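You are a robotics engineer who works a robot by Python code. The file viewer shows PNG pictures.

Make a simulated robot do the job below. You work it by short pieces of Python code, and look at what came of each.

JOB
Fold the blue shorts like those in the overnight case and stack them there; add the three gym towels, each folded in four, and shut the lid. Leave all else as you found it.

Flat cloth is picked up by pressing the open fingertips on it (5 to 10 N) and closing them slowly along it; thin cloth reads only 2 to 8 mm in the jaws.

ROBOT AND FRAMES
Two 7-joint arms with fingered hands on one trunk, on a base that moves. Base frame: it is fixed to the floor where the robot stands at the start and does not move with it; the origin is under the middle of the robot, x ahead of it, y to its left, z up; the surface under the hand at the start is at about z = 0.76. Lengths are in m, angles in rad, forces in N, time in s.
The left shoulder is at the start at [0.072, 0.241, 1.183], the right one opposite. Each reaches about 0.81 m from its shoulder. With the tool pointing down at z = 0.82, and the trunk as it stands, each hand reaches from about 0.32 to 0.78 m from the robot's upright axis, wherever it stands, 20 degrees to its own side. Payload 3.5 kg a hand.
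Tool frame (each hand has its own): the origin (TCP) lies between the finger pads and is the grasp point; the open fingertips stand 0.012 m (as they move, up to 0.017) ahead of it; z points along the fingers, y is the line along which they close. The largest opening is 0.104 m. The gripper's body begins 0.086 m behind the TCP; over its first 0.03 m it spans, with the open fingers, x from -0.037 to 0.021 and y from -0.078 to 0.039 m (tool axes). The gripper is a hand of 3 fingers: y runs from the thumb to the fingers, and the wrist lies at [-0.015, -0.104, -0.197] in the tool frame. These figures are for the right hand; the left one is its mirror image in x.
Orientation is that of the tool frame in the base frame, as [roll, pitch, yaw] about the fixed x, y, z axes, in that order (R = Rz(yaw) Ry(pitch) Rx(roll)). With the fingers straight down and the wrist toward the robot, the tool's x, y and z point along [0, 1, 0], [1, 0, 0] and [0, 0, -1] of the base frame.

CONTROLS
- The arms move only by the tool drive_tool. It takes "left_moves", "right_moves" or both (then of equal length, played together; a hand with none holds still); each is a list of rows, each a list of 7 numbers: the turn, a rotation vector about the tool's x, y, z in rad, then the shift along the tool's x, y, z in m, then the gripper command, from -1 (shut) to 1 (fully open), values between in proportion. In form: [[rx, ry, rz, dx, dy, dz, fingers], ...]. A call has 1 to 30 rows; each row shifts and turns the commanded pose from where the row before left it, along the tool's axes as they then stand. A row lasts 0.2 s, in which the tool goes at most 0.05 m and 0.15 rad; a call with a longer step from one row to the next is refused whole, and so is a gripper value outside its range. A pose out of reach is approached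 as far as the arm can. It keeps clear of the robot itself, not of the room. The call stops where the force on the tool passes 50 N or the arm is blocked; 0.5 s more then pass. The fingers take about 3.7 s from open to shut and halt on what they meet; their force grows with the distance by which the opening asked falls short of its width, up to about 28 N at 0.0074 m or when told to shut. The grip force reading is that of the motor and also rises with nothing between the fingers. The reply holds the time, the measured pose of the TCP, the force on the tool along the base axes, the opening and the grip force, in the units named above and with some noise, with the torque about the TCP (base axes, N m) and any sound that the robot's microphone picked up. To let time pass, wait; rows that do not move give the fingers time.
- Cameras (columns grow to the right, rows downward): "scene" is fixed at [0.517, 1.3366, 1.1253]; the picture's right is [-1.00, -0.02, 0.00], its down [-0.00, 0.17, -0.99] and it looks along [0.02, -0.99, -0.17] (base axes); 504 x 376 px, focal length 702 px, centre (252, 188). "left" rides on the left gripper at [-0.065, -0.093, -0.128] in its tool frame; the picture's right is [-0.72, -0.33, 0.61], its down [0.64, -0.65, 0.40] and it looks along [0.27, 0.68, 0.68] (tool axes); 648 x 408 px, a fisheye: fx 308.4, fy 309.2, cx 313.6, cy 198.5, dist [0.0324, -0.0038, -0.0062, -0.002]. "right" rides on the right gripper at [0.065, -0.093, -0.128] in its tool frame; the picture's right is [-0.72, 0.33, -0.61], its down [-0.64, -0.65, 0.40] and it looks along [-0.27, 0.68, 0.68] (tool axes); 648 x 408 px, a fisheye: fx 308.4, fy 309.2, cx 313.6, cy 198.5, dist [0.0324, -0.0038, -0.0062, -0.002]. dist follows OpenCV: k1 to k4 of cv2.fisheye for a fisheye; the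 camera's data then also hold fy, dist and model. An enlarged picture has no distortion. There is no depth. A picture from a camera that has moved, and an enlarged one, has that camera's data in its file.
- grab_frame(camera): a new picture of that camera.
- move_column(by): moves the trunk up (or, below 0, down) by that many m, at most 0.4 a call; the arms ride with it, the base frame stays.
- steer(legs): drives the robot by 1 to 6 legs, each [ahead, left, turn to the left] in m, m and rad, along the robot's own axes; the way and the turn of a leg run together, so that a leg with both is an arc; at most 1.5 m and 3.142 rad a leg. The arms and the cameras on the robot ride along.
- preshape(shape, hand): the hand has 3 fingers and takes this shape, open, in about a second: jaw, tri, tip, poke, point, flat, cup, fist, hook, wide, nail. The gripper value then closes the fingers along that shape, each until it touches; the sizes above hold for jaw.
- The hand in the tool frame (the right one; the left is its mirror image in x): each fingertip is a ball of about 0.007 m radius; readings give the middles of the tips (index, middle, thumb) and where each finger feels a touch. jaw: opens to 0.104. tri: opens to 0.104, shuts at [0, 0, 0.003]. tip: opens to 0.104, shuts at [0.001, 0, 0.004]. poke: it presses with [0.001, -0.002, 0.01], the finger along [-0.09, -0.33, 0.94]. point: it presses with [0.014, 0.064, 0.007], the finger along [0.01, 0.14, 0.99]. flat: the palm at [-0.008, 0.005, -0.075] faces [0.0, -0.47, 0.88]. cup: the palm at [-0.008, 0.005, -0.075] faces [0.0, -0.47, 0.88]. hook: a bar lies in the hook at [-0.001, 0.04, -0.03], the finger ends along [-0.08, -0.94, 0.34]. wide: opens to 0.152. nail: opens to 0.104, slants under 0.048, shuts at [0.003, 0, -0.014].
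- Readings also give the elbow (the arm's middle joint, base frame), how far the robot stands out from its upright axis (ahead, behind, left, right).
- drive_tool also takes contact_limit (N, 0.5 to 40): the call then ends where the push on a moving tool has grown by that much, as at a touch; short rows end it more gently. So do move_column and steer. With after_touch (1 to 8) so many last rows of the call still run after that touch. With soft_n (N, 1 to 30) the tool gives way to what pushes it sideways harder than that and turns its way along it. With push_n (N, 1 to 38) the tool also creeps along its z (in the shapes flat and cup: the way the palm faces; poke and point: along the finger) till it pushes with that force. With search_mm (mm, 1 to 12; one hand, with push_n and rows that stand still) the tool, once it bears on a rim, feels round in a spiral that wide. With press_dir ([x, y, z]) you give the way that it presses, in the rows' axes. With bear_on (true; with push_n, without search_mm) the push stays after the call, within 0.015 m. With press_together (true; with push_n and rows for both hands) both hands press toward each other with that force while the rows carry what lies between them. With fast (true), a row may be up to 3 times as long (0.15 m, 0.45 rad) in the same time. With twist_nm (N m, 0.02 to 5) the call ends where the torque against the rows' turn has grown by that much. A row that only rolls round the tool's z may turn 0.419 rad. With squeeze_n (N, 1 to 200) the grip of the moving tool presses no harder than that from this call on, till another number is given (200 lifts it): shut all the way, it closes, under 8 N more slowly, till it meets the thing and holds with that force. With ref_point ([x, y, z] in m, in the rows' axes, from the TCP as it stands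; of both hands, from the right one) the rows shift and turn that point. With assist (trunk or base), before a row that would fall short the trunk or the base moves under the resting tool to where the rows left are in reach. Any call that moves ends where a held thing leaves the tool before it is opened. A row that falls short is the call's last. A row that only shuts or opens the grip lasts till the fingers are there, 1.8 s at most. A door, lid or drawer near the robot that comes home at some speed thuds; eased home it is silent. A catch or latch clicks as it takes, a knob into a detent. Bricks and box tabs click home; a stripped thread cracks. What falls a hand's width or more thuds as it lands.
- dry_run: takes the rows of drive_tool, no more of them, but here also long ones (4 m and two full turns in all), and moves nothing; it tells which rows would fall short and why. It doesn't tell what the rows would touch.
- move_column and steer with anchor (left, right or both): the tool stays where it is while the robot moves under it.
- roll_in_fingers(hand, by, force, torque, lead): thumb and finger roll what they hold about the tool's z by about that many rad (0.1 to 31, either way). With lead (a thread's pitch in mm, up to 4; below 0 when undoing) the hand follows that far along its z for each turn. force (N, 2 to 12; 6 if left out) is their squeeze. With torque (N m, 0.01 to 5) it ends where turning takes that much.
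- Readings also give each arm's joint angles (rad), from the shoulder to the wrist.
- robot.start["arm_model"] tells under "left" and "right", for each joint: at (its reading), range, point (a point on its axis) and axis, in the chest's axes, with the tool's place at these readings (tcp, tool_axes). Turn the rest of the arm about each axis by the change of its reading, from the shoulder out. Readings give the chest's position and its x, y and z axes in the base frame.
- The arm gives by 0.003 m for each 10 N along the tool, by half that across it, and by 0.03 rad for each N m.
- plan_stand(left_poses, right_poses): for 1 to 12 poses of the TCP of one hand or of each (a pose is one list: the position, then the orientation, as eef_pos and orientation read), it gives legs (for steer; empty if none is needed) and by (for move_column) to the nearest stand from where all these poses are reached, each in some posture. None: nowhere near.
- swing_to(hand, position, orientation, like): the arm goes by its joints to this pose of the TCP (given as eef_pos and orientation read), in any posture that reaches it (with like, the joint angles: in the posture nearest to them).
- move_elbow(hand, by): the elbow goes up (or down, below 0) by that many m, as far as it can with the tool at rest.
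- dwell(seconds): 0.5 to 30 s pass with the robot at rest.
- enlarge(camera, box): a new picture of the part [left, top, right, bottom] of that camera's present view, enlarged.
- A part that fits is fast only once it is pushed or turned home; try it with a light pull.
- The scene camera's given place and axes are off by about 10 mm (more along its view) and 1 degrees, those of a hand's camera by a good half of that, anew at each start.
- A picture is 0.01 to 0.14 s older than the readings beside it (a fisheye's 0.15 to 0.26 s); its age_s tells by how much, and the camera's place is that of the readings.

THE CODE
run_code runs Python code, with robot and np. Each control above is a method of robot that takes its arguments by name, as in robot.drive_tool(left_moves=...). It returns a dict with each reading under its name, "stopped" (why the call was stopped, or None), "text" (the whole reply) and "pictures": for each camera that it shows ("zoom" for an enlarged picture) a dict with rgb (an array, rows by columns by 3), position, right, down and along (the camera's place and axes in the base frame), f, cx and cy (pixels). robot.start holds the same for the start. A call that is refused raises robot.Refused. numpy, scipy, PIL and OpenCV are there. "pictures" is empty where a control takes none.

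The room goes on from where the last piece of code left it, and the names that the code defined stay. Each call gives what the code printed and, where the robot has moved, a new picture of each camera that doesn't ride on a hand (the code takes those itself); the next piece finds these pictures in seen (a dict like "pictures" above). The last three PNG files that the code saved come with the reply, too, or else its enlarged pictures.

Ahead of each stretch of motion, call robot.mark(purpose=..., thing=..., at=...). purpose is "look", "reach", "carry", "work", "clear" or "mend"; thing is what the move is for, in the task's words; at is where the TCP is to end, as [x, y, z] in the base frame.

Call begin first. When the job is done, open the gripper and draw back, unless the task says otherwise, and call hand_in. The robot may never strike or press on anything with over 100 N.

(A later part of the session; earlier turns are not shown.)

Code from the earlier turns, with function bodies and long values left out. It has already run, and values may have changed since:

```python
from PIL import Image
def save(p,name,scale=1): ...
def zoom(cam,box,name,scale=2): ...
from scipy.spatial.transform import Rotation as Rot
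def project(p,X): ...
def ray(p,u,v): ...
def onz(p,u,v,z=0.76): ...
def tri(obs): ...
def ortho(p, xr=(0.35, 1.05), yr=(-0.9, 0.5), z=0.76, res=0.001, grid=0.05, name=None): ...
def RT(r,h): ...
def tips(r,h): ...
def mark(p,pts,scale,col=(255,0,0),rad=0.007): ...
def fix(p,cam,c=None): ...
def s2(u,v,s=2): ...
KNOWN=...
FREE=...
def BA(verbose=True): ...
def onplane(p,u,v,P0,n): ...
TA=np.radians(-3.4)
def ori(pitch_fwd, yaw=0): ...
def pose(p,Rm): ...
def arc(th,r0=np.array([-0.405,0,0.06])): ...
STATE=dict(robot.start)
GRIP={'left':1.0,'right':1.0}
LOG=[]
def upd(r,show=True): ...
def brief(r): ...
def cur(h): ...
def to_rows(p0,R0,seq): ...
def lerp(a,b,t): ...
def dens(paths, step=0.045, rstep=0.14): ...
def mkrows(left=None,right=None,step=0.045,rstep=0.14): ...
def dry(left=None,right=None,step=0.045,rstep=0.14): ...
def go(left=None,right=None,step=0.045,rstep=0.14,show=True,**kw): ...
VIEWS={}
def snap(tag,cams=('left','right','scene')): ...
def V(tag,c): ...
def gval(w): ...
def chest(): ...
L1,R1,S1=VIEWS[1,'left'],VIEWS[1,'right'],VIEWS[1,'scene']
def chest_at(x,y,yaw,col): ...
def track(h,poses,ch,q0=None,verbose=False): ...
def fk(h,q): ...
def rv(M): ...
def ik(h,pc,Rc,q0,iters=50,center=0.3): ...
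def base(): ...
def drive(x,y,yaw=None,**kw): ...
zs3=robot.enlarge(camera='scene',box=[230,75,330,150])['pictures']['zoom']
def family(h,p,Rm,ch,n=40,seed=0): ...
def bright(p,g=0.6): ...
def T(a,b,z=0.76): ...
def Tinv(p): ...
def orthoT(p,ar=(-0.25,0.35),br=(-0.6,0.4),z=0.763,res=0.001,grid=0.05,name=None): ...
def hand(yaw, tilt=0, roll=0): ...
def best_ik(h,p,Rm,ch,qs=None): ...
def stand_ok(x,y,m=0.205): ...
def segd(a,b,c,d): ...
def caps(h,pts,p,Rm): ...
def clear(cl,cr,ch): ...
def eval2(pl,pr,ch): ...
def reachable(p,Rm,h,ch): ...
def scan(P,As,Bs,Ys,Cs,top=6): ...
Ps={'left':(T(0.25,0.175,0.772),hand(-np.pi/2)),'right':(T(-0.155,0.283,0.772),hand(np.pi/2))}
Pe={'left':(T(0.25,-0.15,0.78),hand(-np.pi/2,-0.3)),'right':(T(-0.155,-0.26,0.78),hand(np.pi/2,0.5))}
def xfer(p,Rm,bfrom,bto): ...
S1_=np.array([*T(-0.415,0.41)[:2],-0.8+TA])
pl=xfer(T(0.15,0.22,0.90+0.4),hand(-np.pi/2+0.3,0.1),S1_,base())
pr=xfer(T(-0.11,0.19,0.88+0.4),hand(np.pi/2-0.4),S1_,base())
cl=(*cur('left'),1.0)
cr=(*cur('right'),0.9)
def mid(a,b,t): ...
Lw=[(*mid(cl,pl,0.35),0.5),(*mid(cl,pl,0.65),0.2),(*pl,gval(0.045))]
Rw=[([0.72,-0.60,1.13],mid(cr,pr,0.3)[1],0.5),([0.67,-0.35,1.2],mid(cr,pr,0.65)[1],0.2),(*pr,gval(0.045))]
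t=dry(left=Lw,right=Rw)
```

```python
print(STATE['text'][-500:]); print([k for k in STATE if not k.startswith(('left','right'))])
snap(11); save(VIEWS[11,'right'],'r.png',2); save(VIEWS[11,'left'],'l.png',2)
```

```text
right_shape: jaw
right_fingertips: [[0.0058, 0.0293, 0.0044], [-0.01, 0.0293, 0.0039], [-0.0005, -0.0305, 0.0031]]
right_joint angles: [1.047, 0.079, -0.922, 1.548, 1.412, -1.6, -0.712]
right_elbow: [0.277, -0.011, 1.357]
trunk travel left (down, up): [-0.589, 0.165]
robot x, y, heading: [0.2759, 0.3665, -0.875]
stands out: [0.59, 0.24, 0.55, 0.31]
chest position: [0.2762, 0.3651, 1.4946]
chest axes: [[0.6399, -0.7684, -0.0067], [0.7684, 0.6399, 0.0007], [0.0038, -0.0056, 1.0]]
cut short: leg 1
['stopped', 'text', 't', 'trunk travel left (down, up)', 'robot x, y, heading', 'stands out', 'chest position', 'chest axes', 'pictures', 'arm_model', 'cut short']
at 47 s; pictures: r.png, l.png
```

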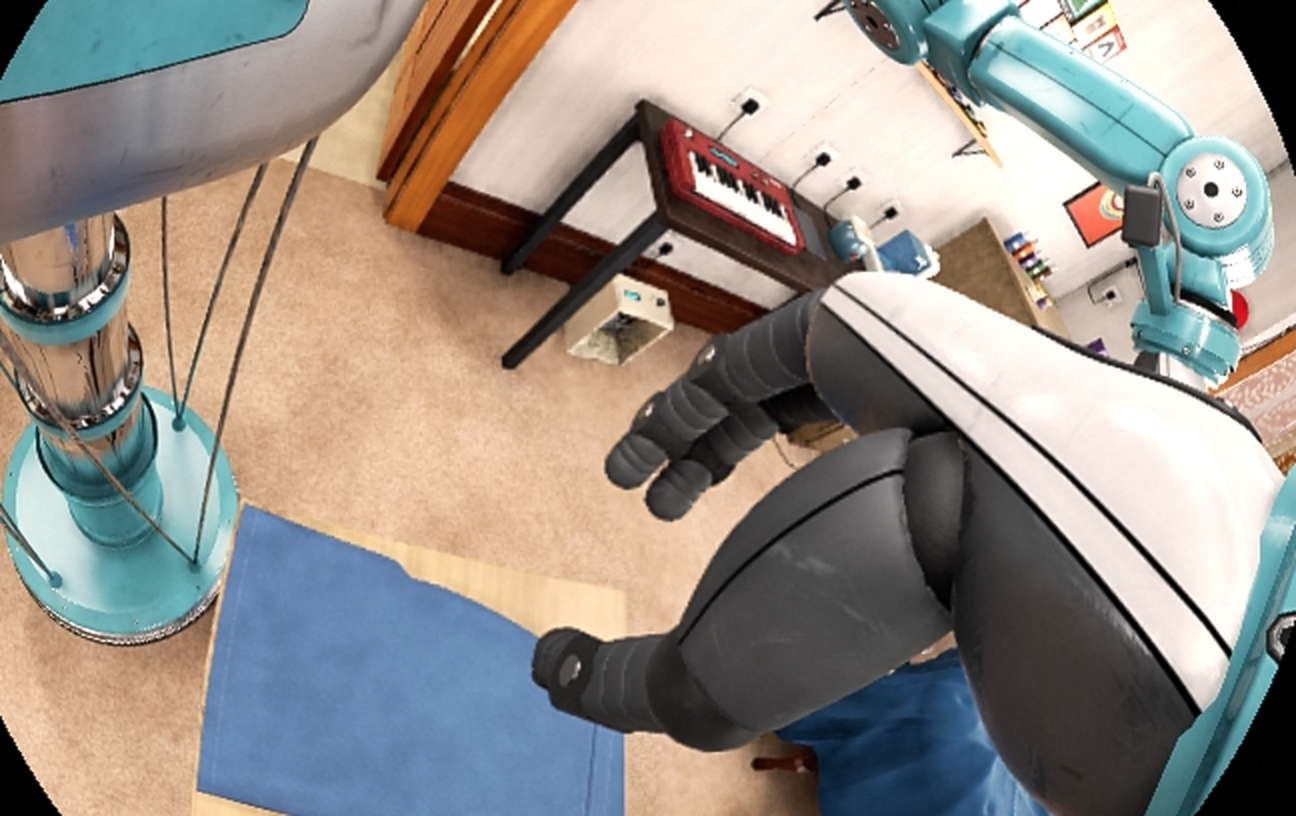

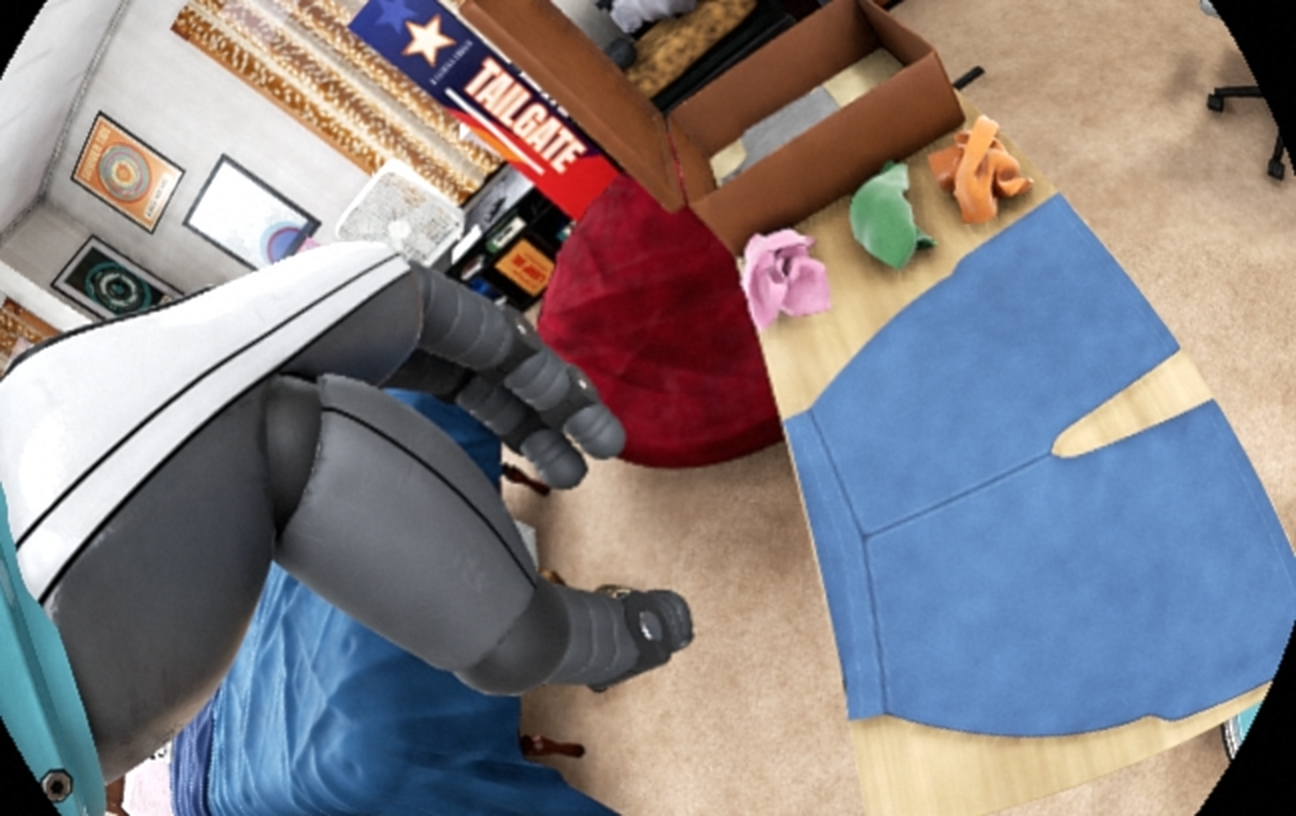

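```python
L11,R11=VIEWS[11,'left'],VIEWS[11,'right']
FREE[0][0].extend([('left',L11,s2(1213,399)),('right',R11,s2(197,790)),('left',VIEWS[5,'left'],s2(669,780))])
FREE[1][0].extend([('left',L11,s2(1181,350)),('left',VIEWS[5,'left'],s2(743,767))])
FREE[2][0].extend([('left',L11,s2(1053,452)),('left',VIEWS[5,'left'],s2(666,561))])
FREE[3][0].extend([('left',L11,s2(864,537)),('left',VIEWS[5,'left'],s2(629,363)),('right',VIEWS[2,'right'],s2(211,37))])
FREE[4][0].extend([('left',L11,s2(1059,192)),('left',VIEWS[2,'left'],s2(978,598)),('right',VIEWS[2,'right'],s2(45,472)),('left',VIEWS[5,'left'],s2(1114,641))])
FREE[5][0].extend([('right',R11,s2(626,589))])
t3=tips(VIEWS[3,'state'],'right')
KNOWN+=[('scene',zs3,t3[0],s2(396,304),2),('scene',zs3,t3[2],s2(592,305),2)]
BA()
SS=fix(S1,'scene')
for uv in[(256,330),(274,330)]: print(onplane(SS,*uv,[0,0.245,0],np.array([0,1,0.])))
for uv in[(278,330),(288,330)]: print(onplane(SS,*uv,[0,-0.56,0],np.array([0,1,0.])))
robot.mark(purpose='reach',thing='blue shorts, left side seam',at=list(T(-0.155,0.283,0.775)))
upd(robot.move_column(by=-0.39)); print(STATE['chest position'],STATE['chest axes'],base(),STATE['trunk travel left (down, up)'])
snap(12); save(VIEWS[12,'right'],'r.png',2); save(VIEWS[12,'left'],'l.png',2)
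```

```text
{'scene': array([-0.0065,  0.0011,  0.0174, -0.0087,  0.0048, -0.0072]), 'left': array([-0.0107,  0.0036,  0.0038,  0.0055, -0.0027,  0.0057]), 'right': array([ 0.002 , -0.003 ,  0.0027,  0.0015, -0.0078,  0.0094])} 
 [[ 0.4717 -0.0085  0.7628]
 [ 0.4667 -0.0779  0.763 ]
 [ 0.657  -0.0545  0.7633]
 [ 0.8863 -0.0687  0.7625]
 [ 0.4506 -0.3596  0.766 ]
 [ 0.9672  0.2485  0.7595]
 [ 3.6045  1.2346  1.9257]
 [ 0.531   0.2316 -0.0643]
 [ 0.4714 -0.5728  0.013 ]] 
 [-0.5  0.1  1.4 -1.1  0.6 -0.5 -1.5  0.5  0.5  1.2 -0.6  1.2  0.3 -0.4  0.4  0.3 -1.6  2.   0.3  0.7 -0.   0.  -1.1 -1.1 -0.1  0.5 -0.4 -0.3  1.2 -2.   0.8
  0.5 -0.7 -0.6  0.   0.2  0.  -0.   2.7  1.  -1.7 -1.4  0.6 -0.8 -0.2 -0.5  0.3  0.   0.8  0.  -0.9  0.7  0.   0.3  2.1 -1.9  0.1 -0.1 -0.  -0.7 -0.   0.5
  0.6 -0.1  0.2 -0.1  0.5 -0.6  0.  -0.  -1.2 -0.2 -0.2  0.   0.3 -0.7 -0.9 -0.4 -0.9 -0.5  0.4  0.5  0.5  0.9 -0.9  0.6 -0.3  0.9  0.1 -0.4 -0.9  0.1  0.3
  0.7  0.2  0.4 -0.8  0.4  0.8  0.4  0.9  0.4  0.  -0.1  1.3  0.3  0.1  0.5  0.1  0.7 -0.5  0.1 -0.  -0.1 -0.5 -0.4 -0.4 -0.8  0.7  0.  -1.5  0.1 -0.6 -0.1
  1.7 -0.4  0.6 -0.1 -0.2  0.3  0.2 -0.3  0.1 -0.3 -0.1 -0.1  0.3  0.7 -0.8 -0.7 -0.4  1.1 -0.3 -0.8  0.1 -0.1  0.1  0.9]
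[0.5454 0.245  0.6907]
[0.5157 0.245  0.6904]
[ 0.497  -0.56    0.3746]
[ 0.4685 -0.56    0.3743]
t=52.3 stopped=None
 l p=[0.8211, 0.1388, 0.9113] o=[3.046, 0.003, 0.223] F=[-0.3, 0.3, 0.3] w=0.0462 g=0.2 q=[0.9, 1.08, -0.48, 2.1, 1.15, -1.25, 0.28]
 r p=[0.5625, 0.1288, 0.889] o=[3.138, -0.007, 2.658] F=[0.0, 0.0, 0.8] w=0.0455 g=0.0 q=[1.16, 0.1, -0.94, 1.88, 1.36, -1.63, -0.46]
[0.3268, 0.3064, 1.1046] [[0.6237, -0.7492, -0.2227], [0.7685, 0.6398, 0.0], [0.1425, -0.1711, 0.9749]] [ 0.2762  0.3669 -0.875 ] [-0.199, 0.555]
at 52 s; pictures: scene, r.png, l.png
```

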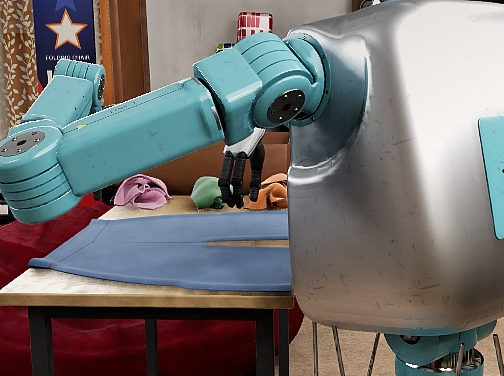

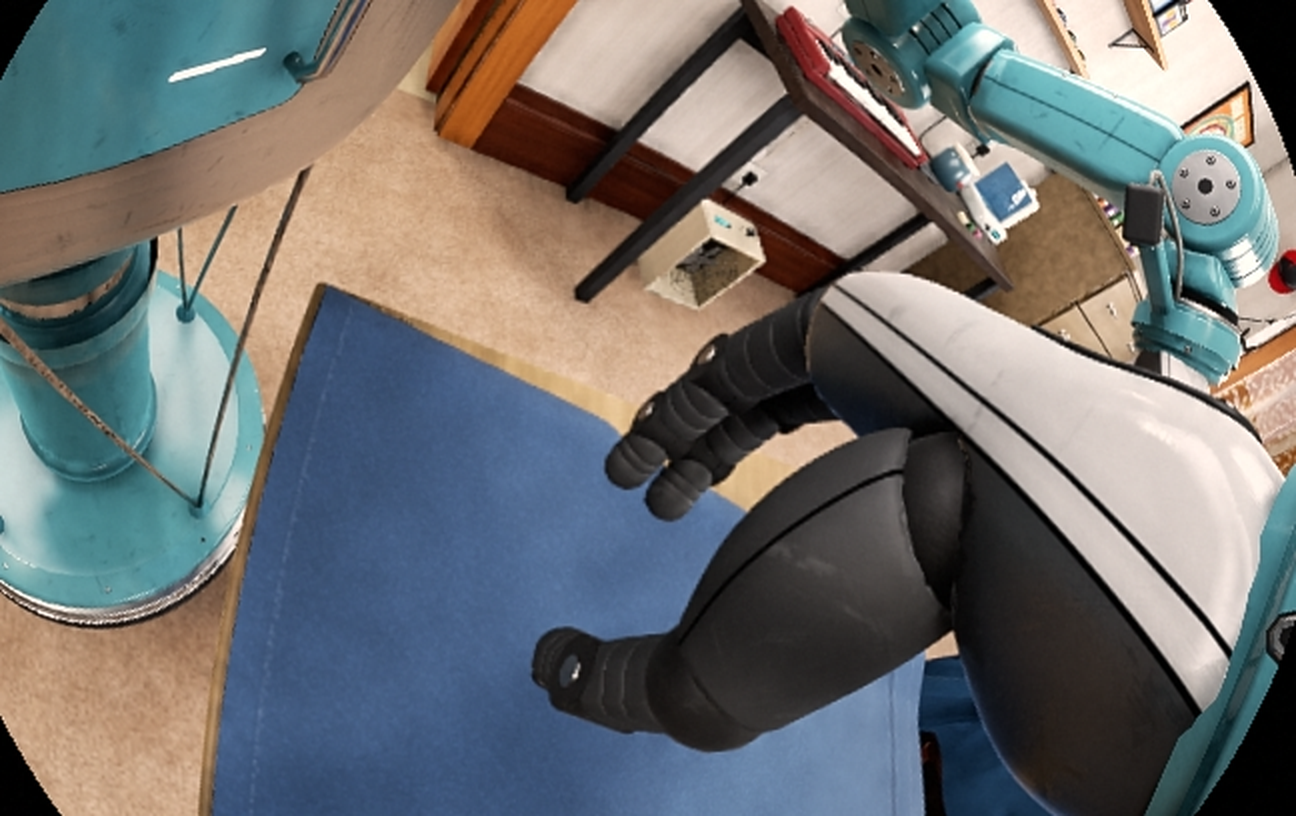

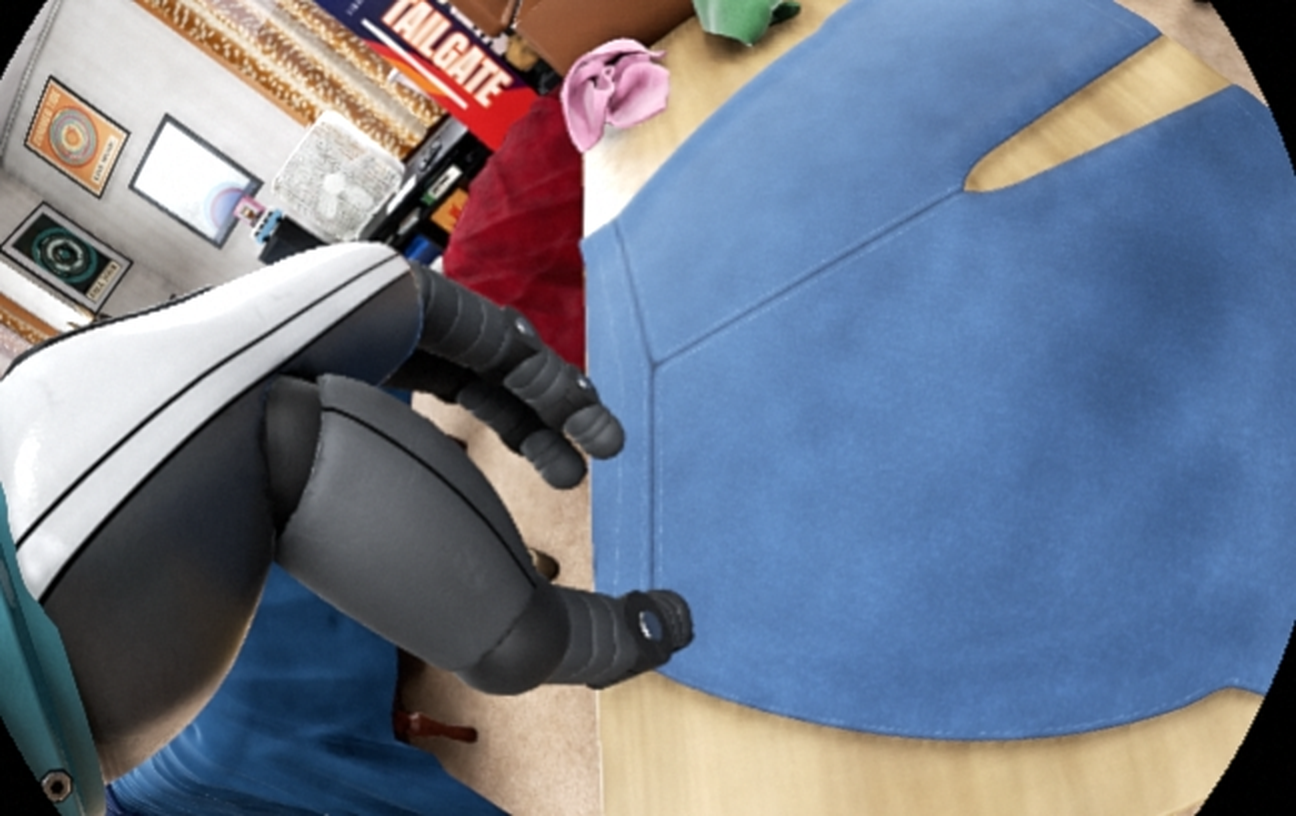

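```python
a=orthoT(V(12,'right'),ar=(-0.25,0.35),br=(0.0,0.4),res=0.0007);b=orthoT(V(12,'left'),ar=(-0.25,0.35),br=(0.0,0.4),res=0.0007)
Image.fromarray(np.hstack([a,b])).save('a.png')
def chest_at(x,y,yaw,col):
    pit=np.interp(col,[-0.28,-0.081,0,0.2,0.31],[0.45,0.2246,0.1446,0.029,0.007]); dx=np.interp(col,[-0.28,-0.081,0,0.2,0.31],[0.14,0.079,0.0568,0.0156,0.004]); Rz=Rot.from_euler('z',yaw).as_matrix()
    return np.array([x,y,1.1858+col])+Rz@np.array([dx,0,0]), Rz@Rot.from_euler('y',pit).as_matrix()
GL=T(0.26,0.172,0.776); GR=T(-0.158,0.283,0.776); RL=hand(-np.pi/2); RR=hand(np.pi/2)
dry(left=[(GL+[0,0,0.04],RL),(GL,),(T(0.255,0.10,0.865),)],right=[(GR+[0,0,0.04],RR),(GR,),(T(-0.158,0.16,0.94),)])
print(Tinv([*base()[:2],0]),base()[2]-TA)
Pe={'left':(T(0.26,-0.145,0.78),hand(-np.pi/2,-0.3)),'right':(T(-0.158,-0.255,0.78),hand(np.pi/2,0.5))}
for a_ in(-0.43,-0.45):
  for b in(0.05,0.0,-0.05): print('end',scan(Pe,[a_],[b],np.arange(-0.8,-0.2,0.1),[-0.081],4))
```

```text
10 rows: every row is in reach
left fingertips at the last pose, as now bent (base frame): [[0.91, 0.001, 0.86], [0.927, -0.001, 0.861], [0.919, 0.06, 0.861]]
right fingertips at the last pose, as now bent (base frame): [[0.503, 0.143, 0.935], [0.52, 0.142, 0.935], [0.505, 0.083, 0.936]]
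[-0.4051  0.398   0.    ] -0.8156588054321928
end [(0.37, -0.43, 0.05, -0.7, -0.08, 0.37, 0.22), (0.33, -0.43, 0.05, -0.8, -0.08, 0.33, 0.21)]
end [(0.54, -0.43, 0.0, -0.6, -0.08, 0.54, 0.18), (0.49, -0.43, 0.0, -0.7, -0.08, 0.49, 0.18), (0.44, -0.43, 0.0, -0.8, -0.08, 0.44, 0.18)]
end [(0.59, -0.43, -0.05, -0.5, -0.08, 0.59, 0.15), (0.57, -0.43, -0.05, -0.6, -0.08, 0.57, 0.15), (0.57, -0.43, -0.05, -0.7, -0.08, 0.57, 0.15), (0.55, -0.43, -0.05, -0.8, -0.08, 0.55, 0.15)]
end [(0.32, -0.45, 0.05, -0.8, -0.08, 0.32, 0.2)]
end [(0.48, -0.45, 0.0, -0.7, -0.08, 0.48, 0.19), (0.43, -0.45, 0.0, -0.8, -0.08, 0.43, 0.19)]
end [(0.58, -0.45, -0.05, -0.6, -0.08, 0.58, 0.16), (0.57, -0.45, -0.05, -0.7, -0.08, 0.57, 0.16), (0.54, -0.45, -0.05, -0.8, -0.08, 0.54, 0.16)]
at 52 s; pictures: scene, a.png
```

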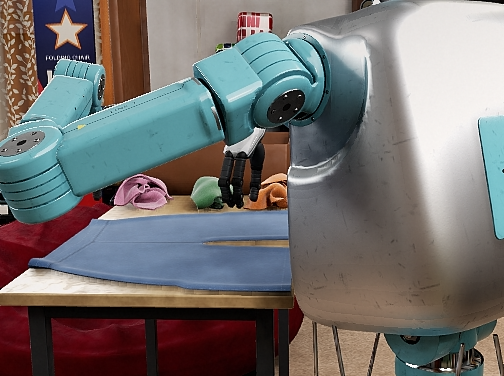

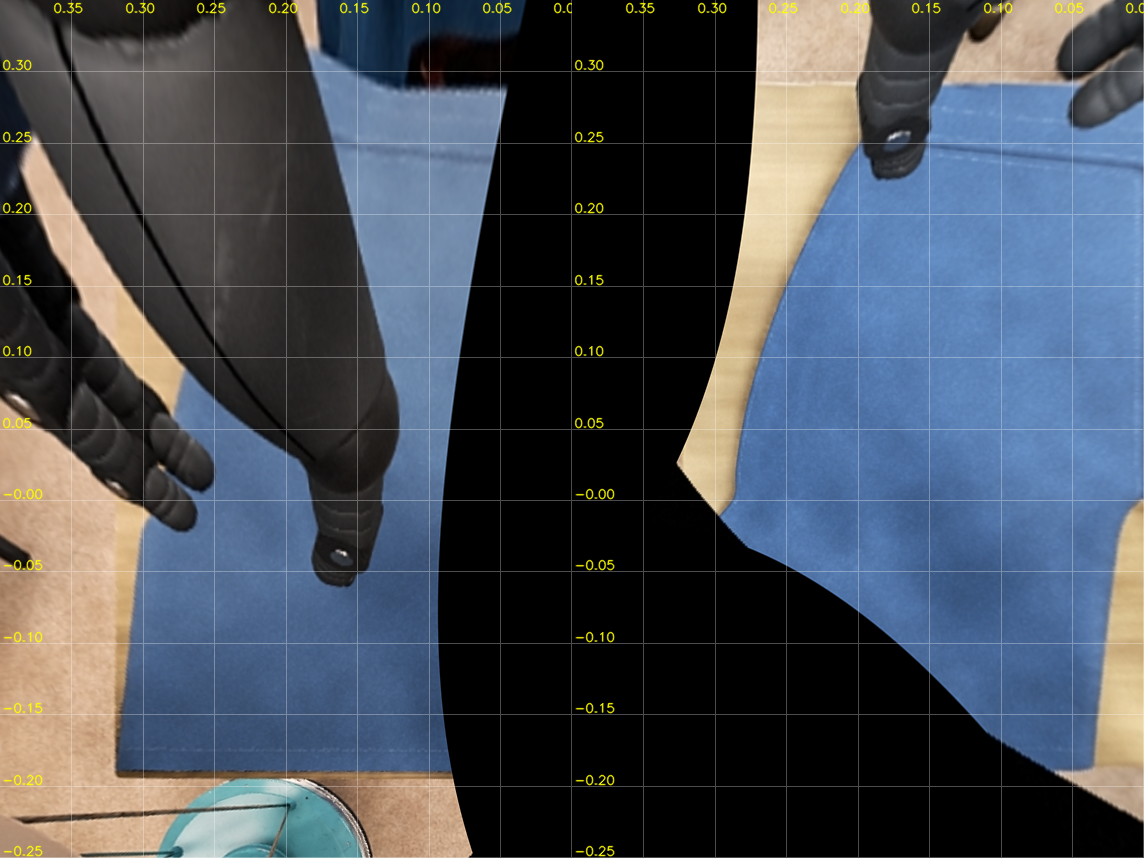

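```python
robot.mark(purpose='reach',thing='blue shorts, left side seam',at=list(GL))
g45=gval(0.045)
go(left=[(GL+[-0.01,0,0.04],RL,g45),(GL+[0,0,0.004],)],right=[(GR+[0,-0.01,0.04],RR,g45),(GR+[0,0,0.004],)],step=[0.035,0.015])
def still(hands,gs,**kw):
    rows={h+'_moves':[[0,0,0,0,0,0,float(g)] for g in (gs[h] if isinstance(gs,dict) else gs)] for h in hands}
    r=robot.drive_tool(**rows,**kw); LOG.append(r['text'])
    for k,v in rows.items(): GRIP[k[:-6]]=v[-1][6]
    return upd(r)
still(['left','right'],[g45]*4,push_n=7)
snap(13); save(VIEWS[13,'right'],'r.png',2); save(VIEWS[13,'left'],'l.png',2)
```

```text
t=54.8 stopped=None
 l p=[0.9271, 0.1018, 0.7792] o=[3.136, 0.0, -0.058] F=[-0.6, 0.0, 0.4] w=0.0462 g=0.1 q=[1.01, 0.78, -0.62, 1.26, 1.33, -1.15, -0.63]
 r p=[0.5148, 0.235, 0.7788] o=[-3.135, 0.005, 3.086] F=[-0.3, -0.7, 0.0] w=0.0455 g=0.0 q=[1.01, 0.05, -1.3, 1.88, 1.29, -1.48, -0.75]
 left joints allow a turn about the tool's z of: [0.698, -2.793] | right joints allow a turn about the tool's z of: [0.349, -1.571]
t=56.1 stopped=None
 l p=[0.927, 0.1009, 0.7736] o=[3.128, -0.002, -0.058] F=[0.1, 0.7, 6.6] w=0.0451 g=0.1 q=[1.0, 0.78, -0.62, 1.25, 1.33, -1.13, -0.64]
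 r p=[0.5147, 0.2359, 0.7726] o=[-3.135, 0.009, 3.086] F=[0.5, -1.6, 9.3] w=0.0458 g=0.0 q=[1.0, 0.05, -1.31, 1.87, 1.28, -1.47, -0.76]
 left joints allow a turn about the tool's z of: [0.698, -2.793] | right joints allow a turn about the tool's z of: [0.524, -1.571]
at 56 s; pictures: scene, r.png, l.png
```

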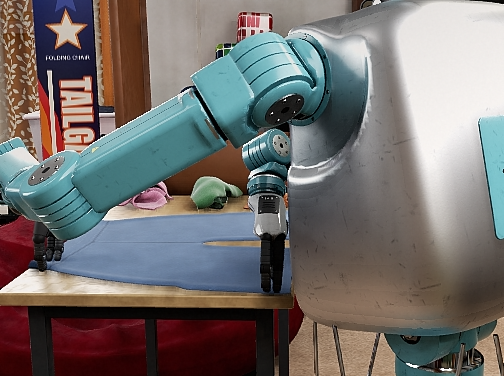

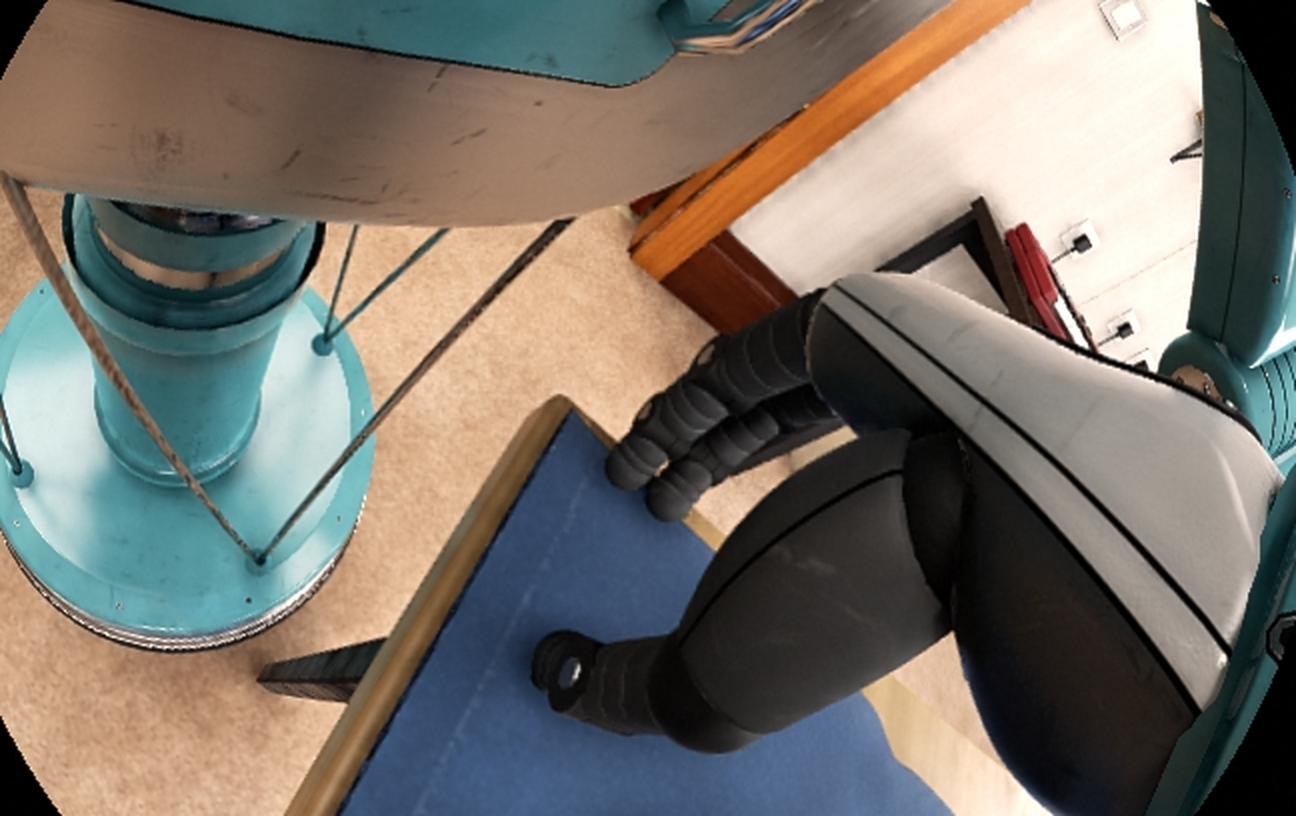

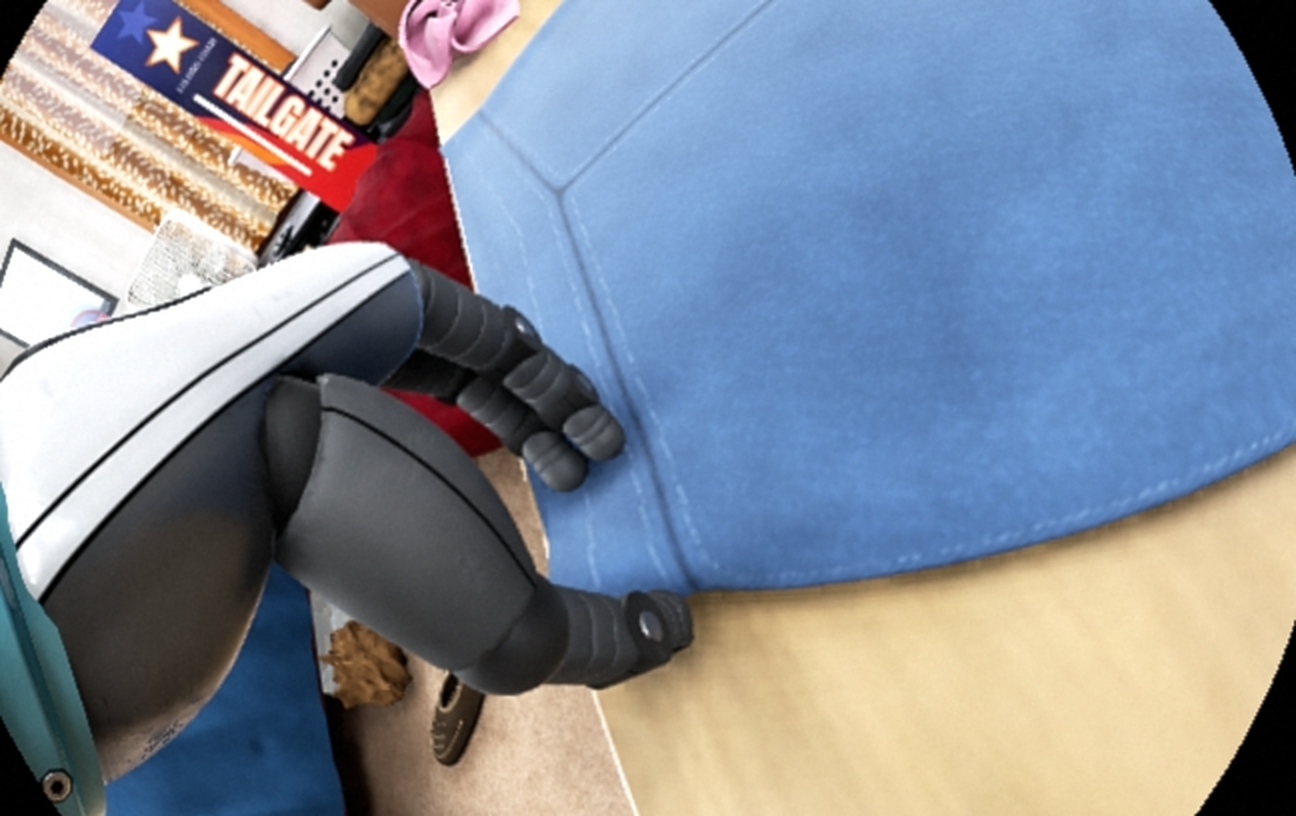

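```python
robot.mark(purpose='work',thing='blue shorts, pinch the left side seam',at=list(GL))
still(['left','right'],list(np.linspace(g45,-1,10)[1:])+[-1],push_n=7)
print(STATE['left_fingertips'],STATE['right_fingertips'])
snap(14); save(VIEWS[14,'right'],'r.png',2); save(VIEWS[14,'left'],'l.png',2)
zoom('scene',[10,225,100,292],'s.png')
```

```text
t=60.6 stopped=None
 l p=[0.9259, 0.1002, 0.7732] o=[3.129, 0.0, -0.059] F=[-1.8, -0.2, 6.7] w=0.0068 g=27.8 q=[1.0, 0.77, -0.62, 1.25, 1.33, -1.13, -0.64]
 r p=[0.5147, 0.2355, 0.7717] o=[-3.14, 0.009, 3.086] F=[-1.3, -1.8, 8.4] w=0.0064 g=27.3 q=[1.0, 0.05, -1.3, 1.87, 1.28, -1.47, -0.77]
 left joints allow a turn about the tool's z of: [0.698, -2.793] | right joints allow a turn about the tool's z of: [0.524, -1.571]
[[-0.0123, 0.0064, 0.0024], [0.011, 0.0096, 0.0021], [-0.0001, -0.0052, -0.0008]] [[0.0069, 0.0094, 0.0026], [-0.0117, 0.0068, 0.0022], [0.0001, -0.0028, 0.0003]]
at 61 s; pictures: scene, r.png, l.png, s.png
```

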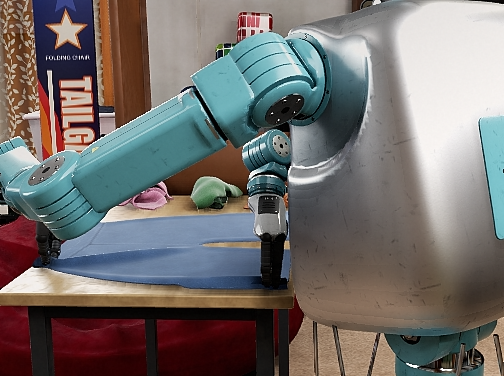

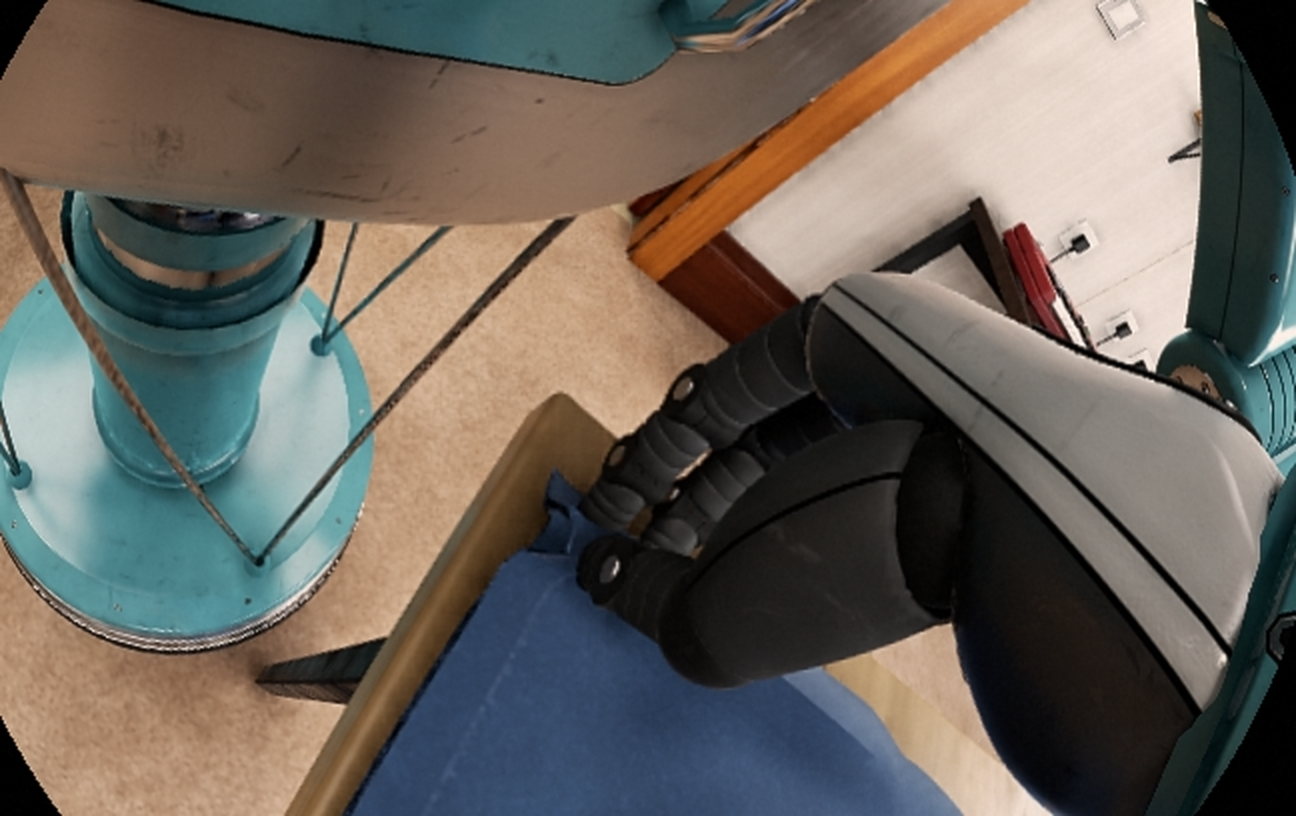

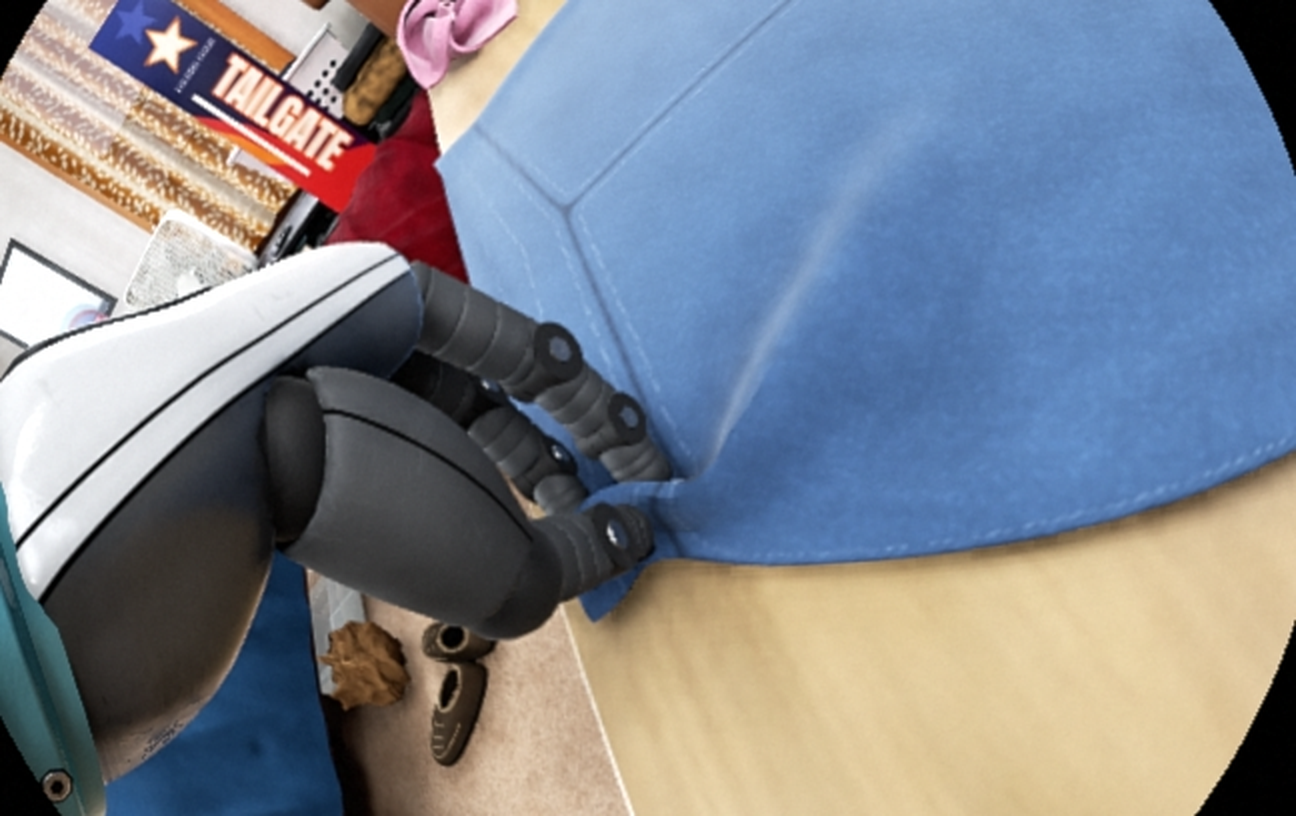

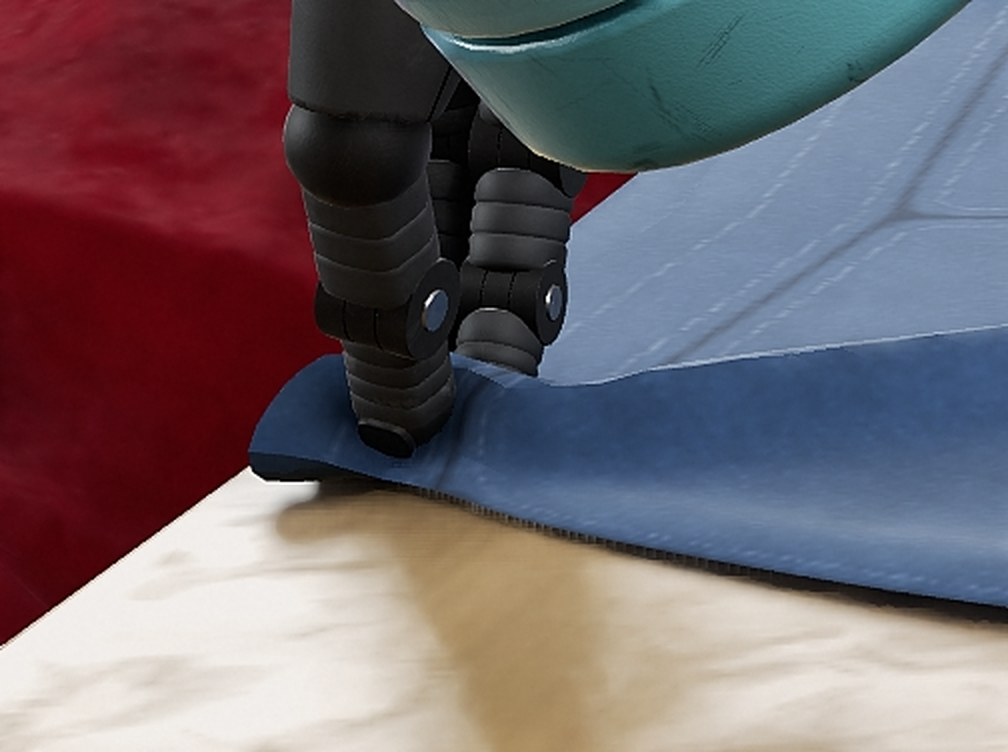

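```python
robot.mark(purpose='work',thing='blue shorts, fold left leg onto right leg',at=list(T(0.26,-0.15,0.785)))
Lw=[(T(0.26,0.163,0.795),RL),(T(0.256,0.142,0.825),hand(-np.pi/2-0.05)),(T(0.252,0.115,0.85),hand(-np.pi/2-0.1))]
Rw=[(T(-0.158,0.27,0.805),RR),(T(-0.162,0.225,0.875),hand(np.pi/2-0.05,0.05)),(T(-0.165,0.16,0.935),hand(np.pi/2-0.1,0.15))]
go(left=Lw,right=Rw,step=0.025)
snap(15); save(VIEWS[15,'right'],'r.png',2); save(VIEWS[15,'left'],'l.png',2)
zoom('scene',[10,130,310,310],'s.png')
```

```text
t=63.6 stopped=None
 l p=[0.9161, 0.0462, 0.8451] o=[-3.133, 0.0, -0.155] F=[-1.0, 0.6, -0.5] w=0.0020 g=28.2 q=[1.25, 0.64, -0.67, 1.12, 1.31, -1.31, -0.65]
 r p=[0.503, 0.1152, 0.9325] o=[2.997, -0.005, 2.98] F=[0.8, -1.0, -0.4] w=0.0033 g=28.3 q=[1.25, 0.27, -0.9, 1.94, 1.79, -1.62, -0.71]
 left joints allow a turn about the tool's z of: [0.524, -2.618] | right joints allow a turn about the tool's z of: [4.189, -2.618]
at 64 s; pictures: scene, r.png, l.png, s.png
```

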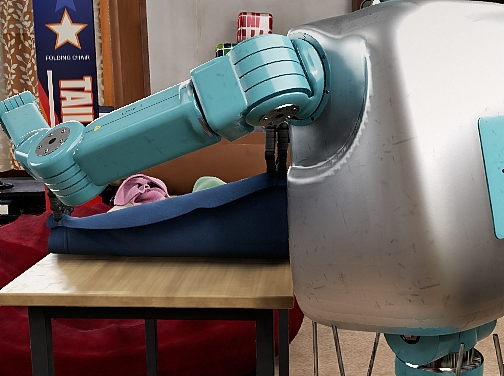

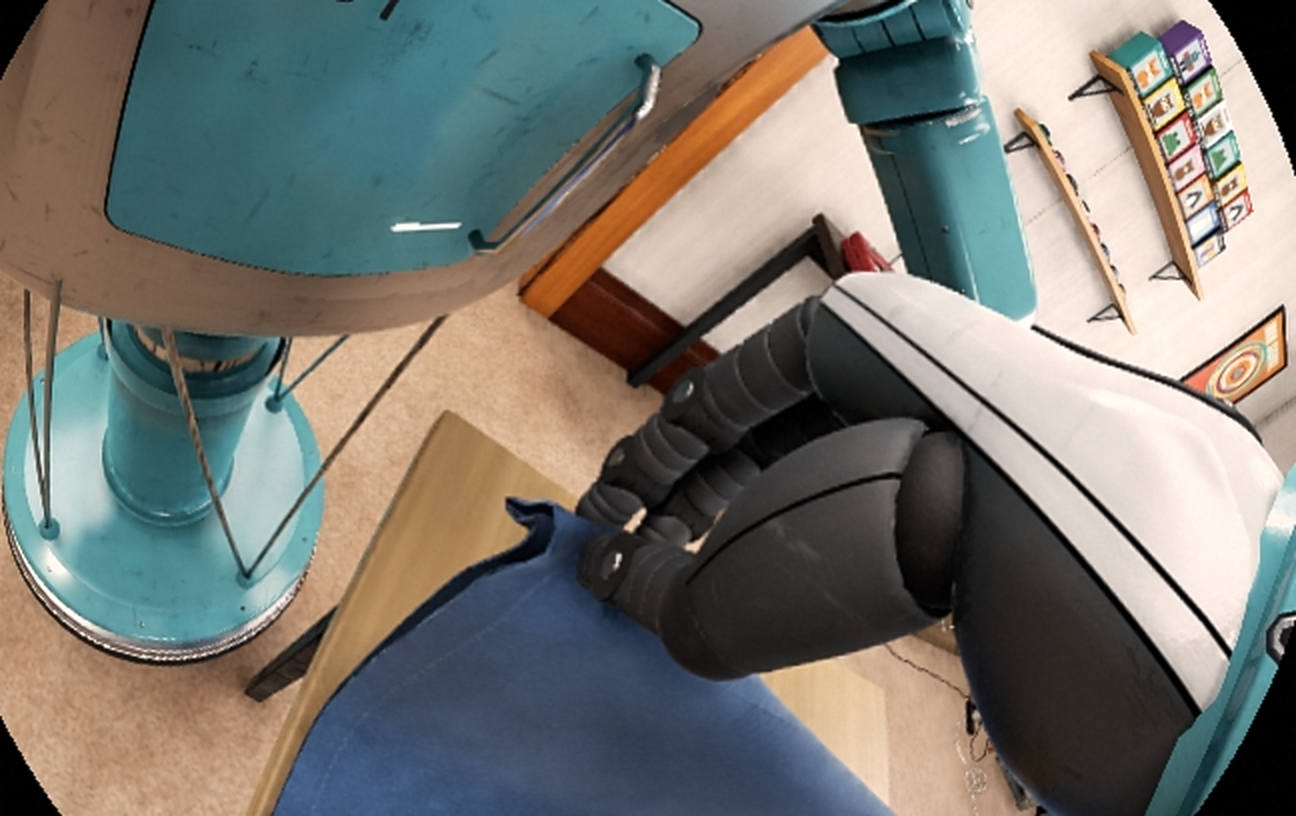

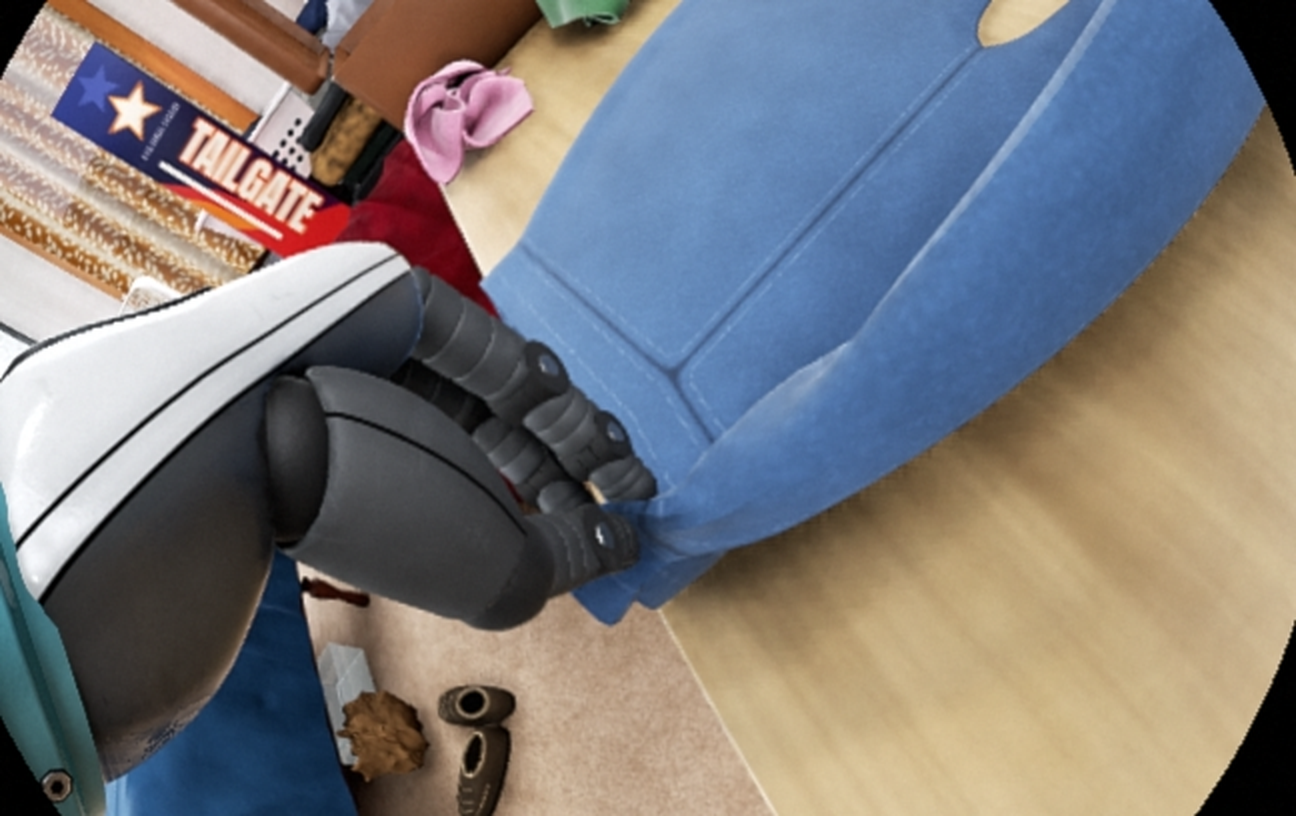

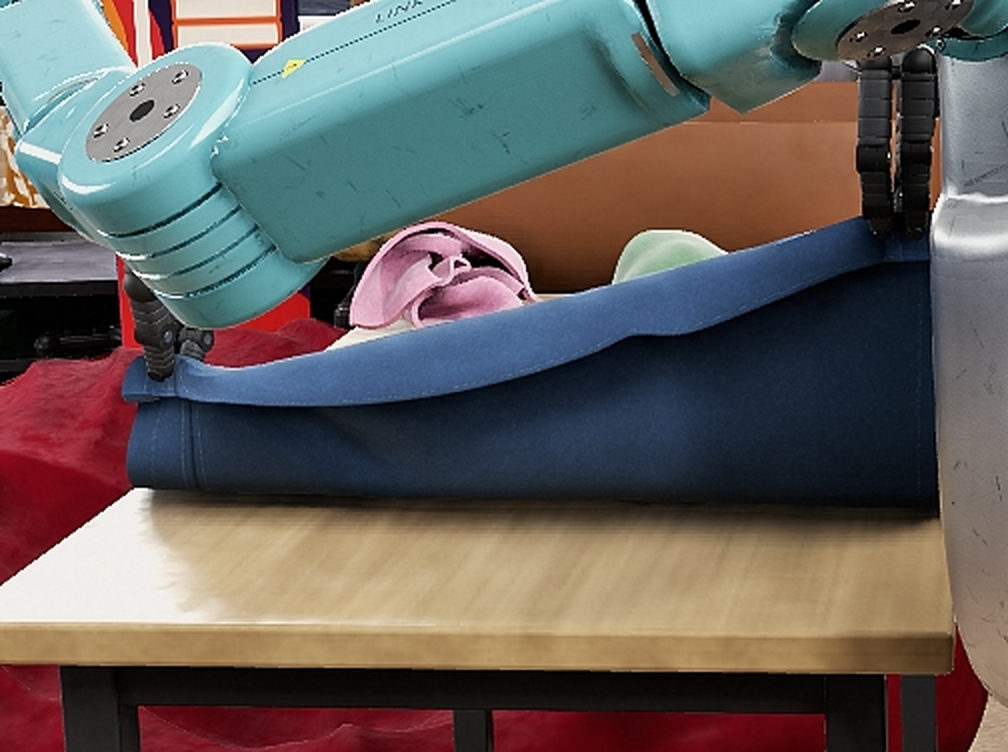

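```python
def leg(b,x,y,yaw):
    d=np.array([x,y])-b[:2]; c,s=np.cos(b[2]),np.sin(b[2]); loc=np.array([c*d[0]+s*d[1],-s*d[0]+c*d[1]]); a=yaw-b[2]
    if abs(a)>1e-4:
        M=np.array([[np.sin(a),-(1-np.cos(a))],[1-np.cos(a),np.sin(a)]])/a; loc=np.linalg.solve(M,loc)
    return [float(loc[0]),float(loc[1]),float(a)]
def driveT(*stands,**kw):
    b=base(); legs=[]
    for a_,b_,yw in stands:
        n=np.array([*T(a_,b_)[:2],yw+TA]); legs.append(leg(b,*n)); b=n
    r=upd(robot.steer(legs=legs,**kw)); print(' base T',Tinv([*base()[:2],0])[:2],base()[2]-TA,'hands T',Tinv(cur('left')[0]),Tinv(cur('right')[0])); return r
driveT((-0.428,0.33,-0.78),(-0.44,0.025,-0.61))
snap(16); save(VIEWS[16,'right'],'r.png',2); save(VIEWS[16,'left'],'l.png',2)
zoom('scene',[10,130,310,310],'s.png')
```

```text
t=67.2 stopped=None
 l p=[0.9081, -0.1868, 0.845] o=[-3.135, 0.0, 0.042] F=[-1.3, 0.0, 0.0] w=0.0020 g=28.0 q=[1.25, 0.64, -0.67, 1.12, 1.31, -1.31, -0.65]
 r p=[0.4891, -0.2007, 0.9324] o=[2.995, -0.005, -3.104] F=[1.3, -0.6, -0.6] w=0.0033 g=28.3 q=[1.25, 0.27, -0.9, 1.94, 1.79, -1.62, -0.71]
 base T [-0.4413  0.0289] -0.6176588054321929 hands T [ 0.2585 -0.1173  0.845 ] [-0.1589 -0.156   0.9324]
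at 68 s; pictures: scene, r.png, l.png, s.png
```

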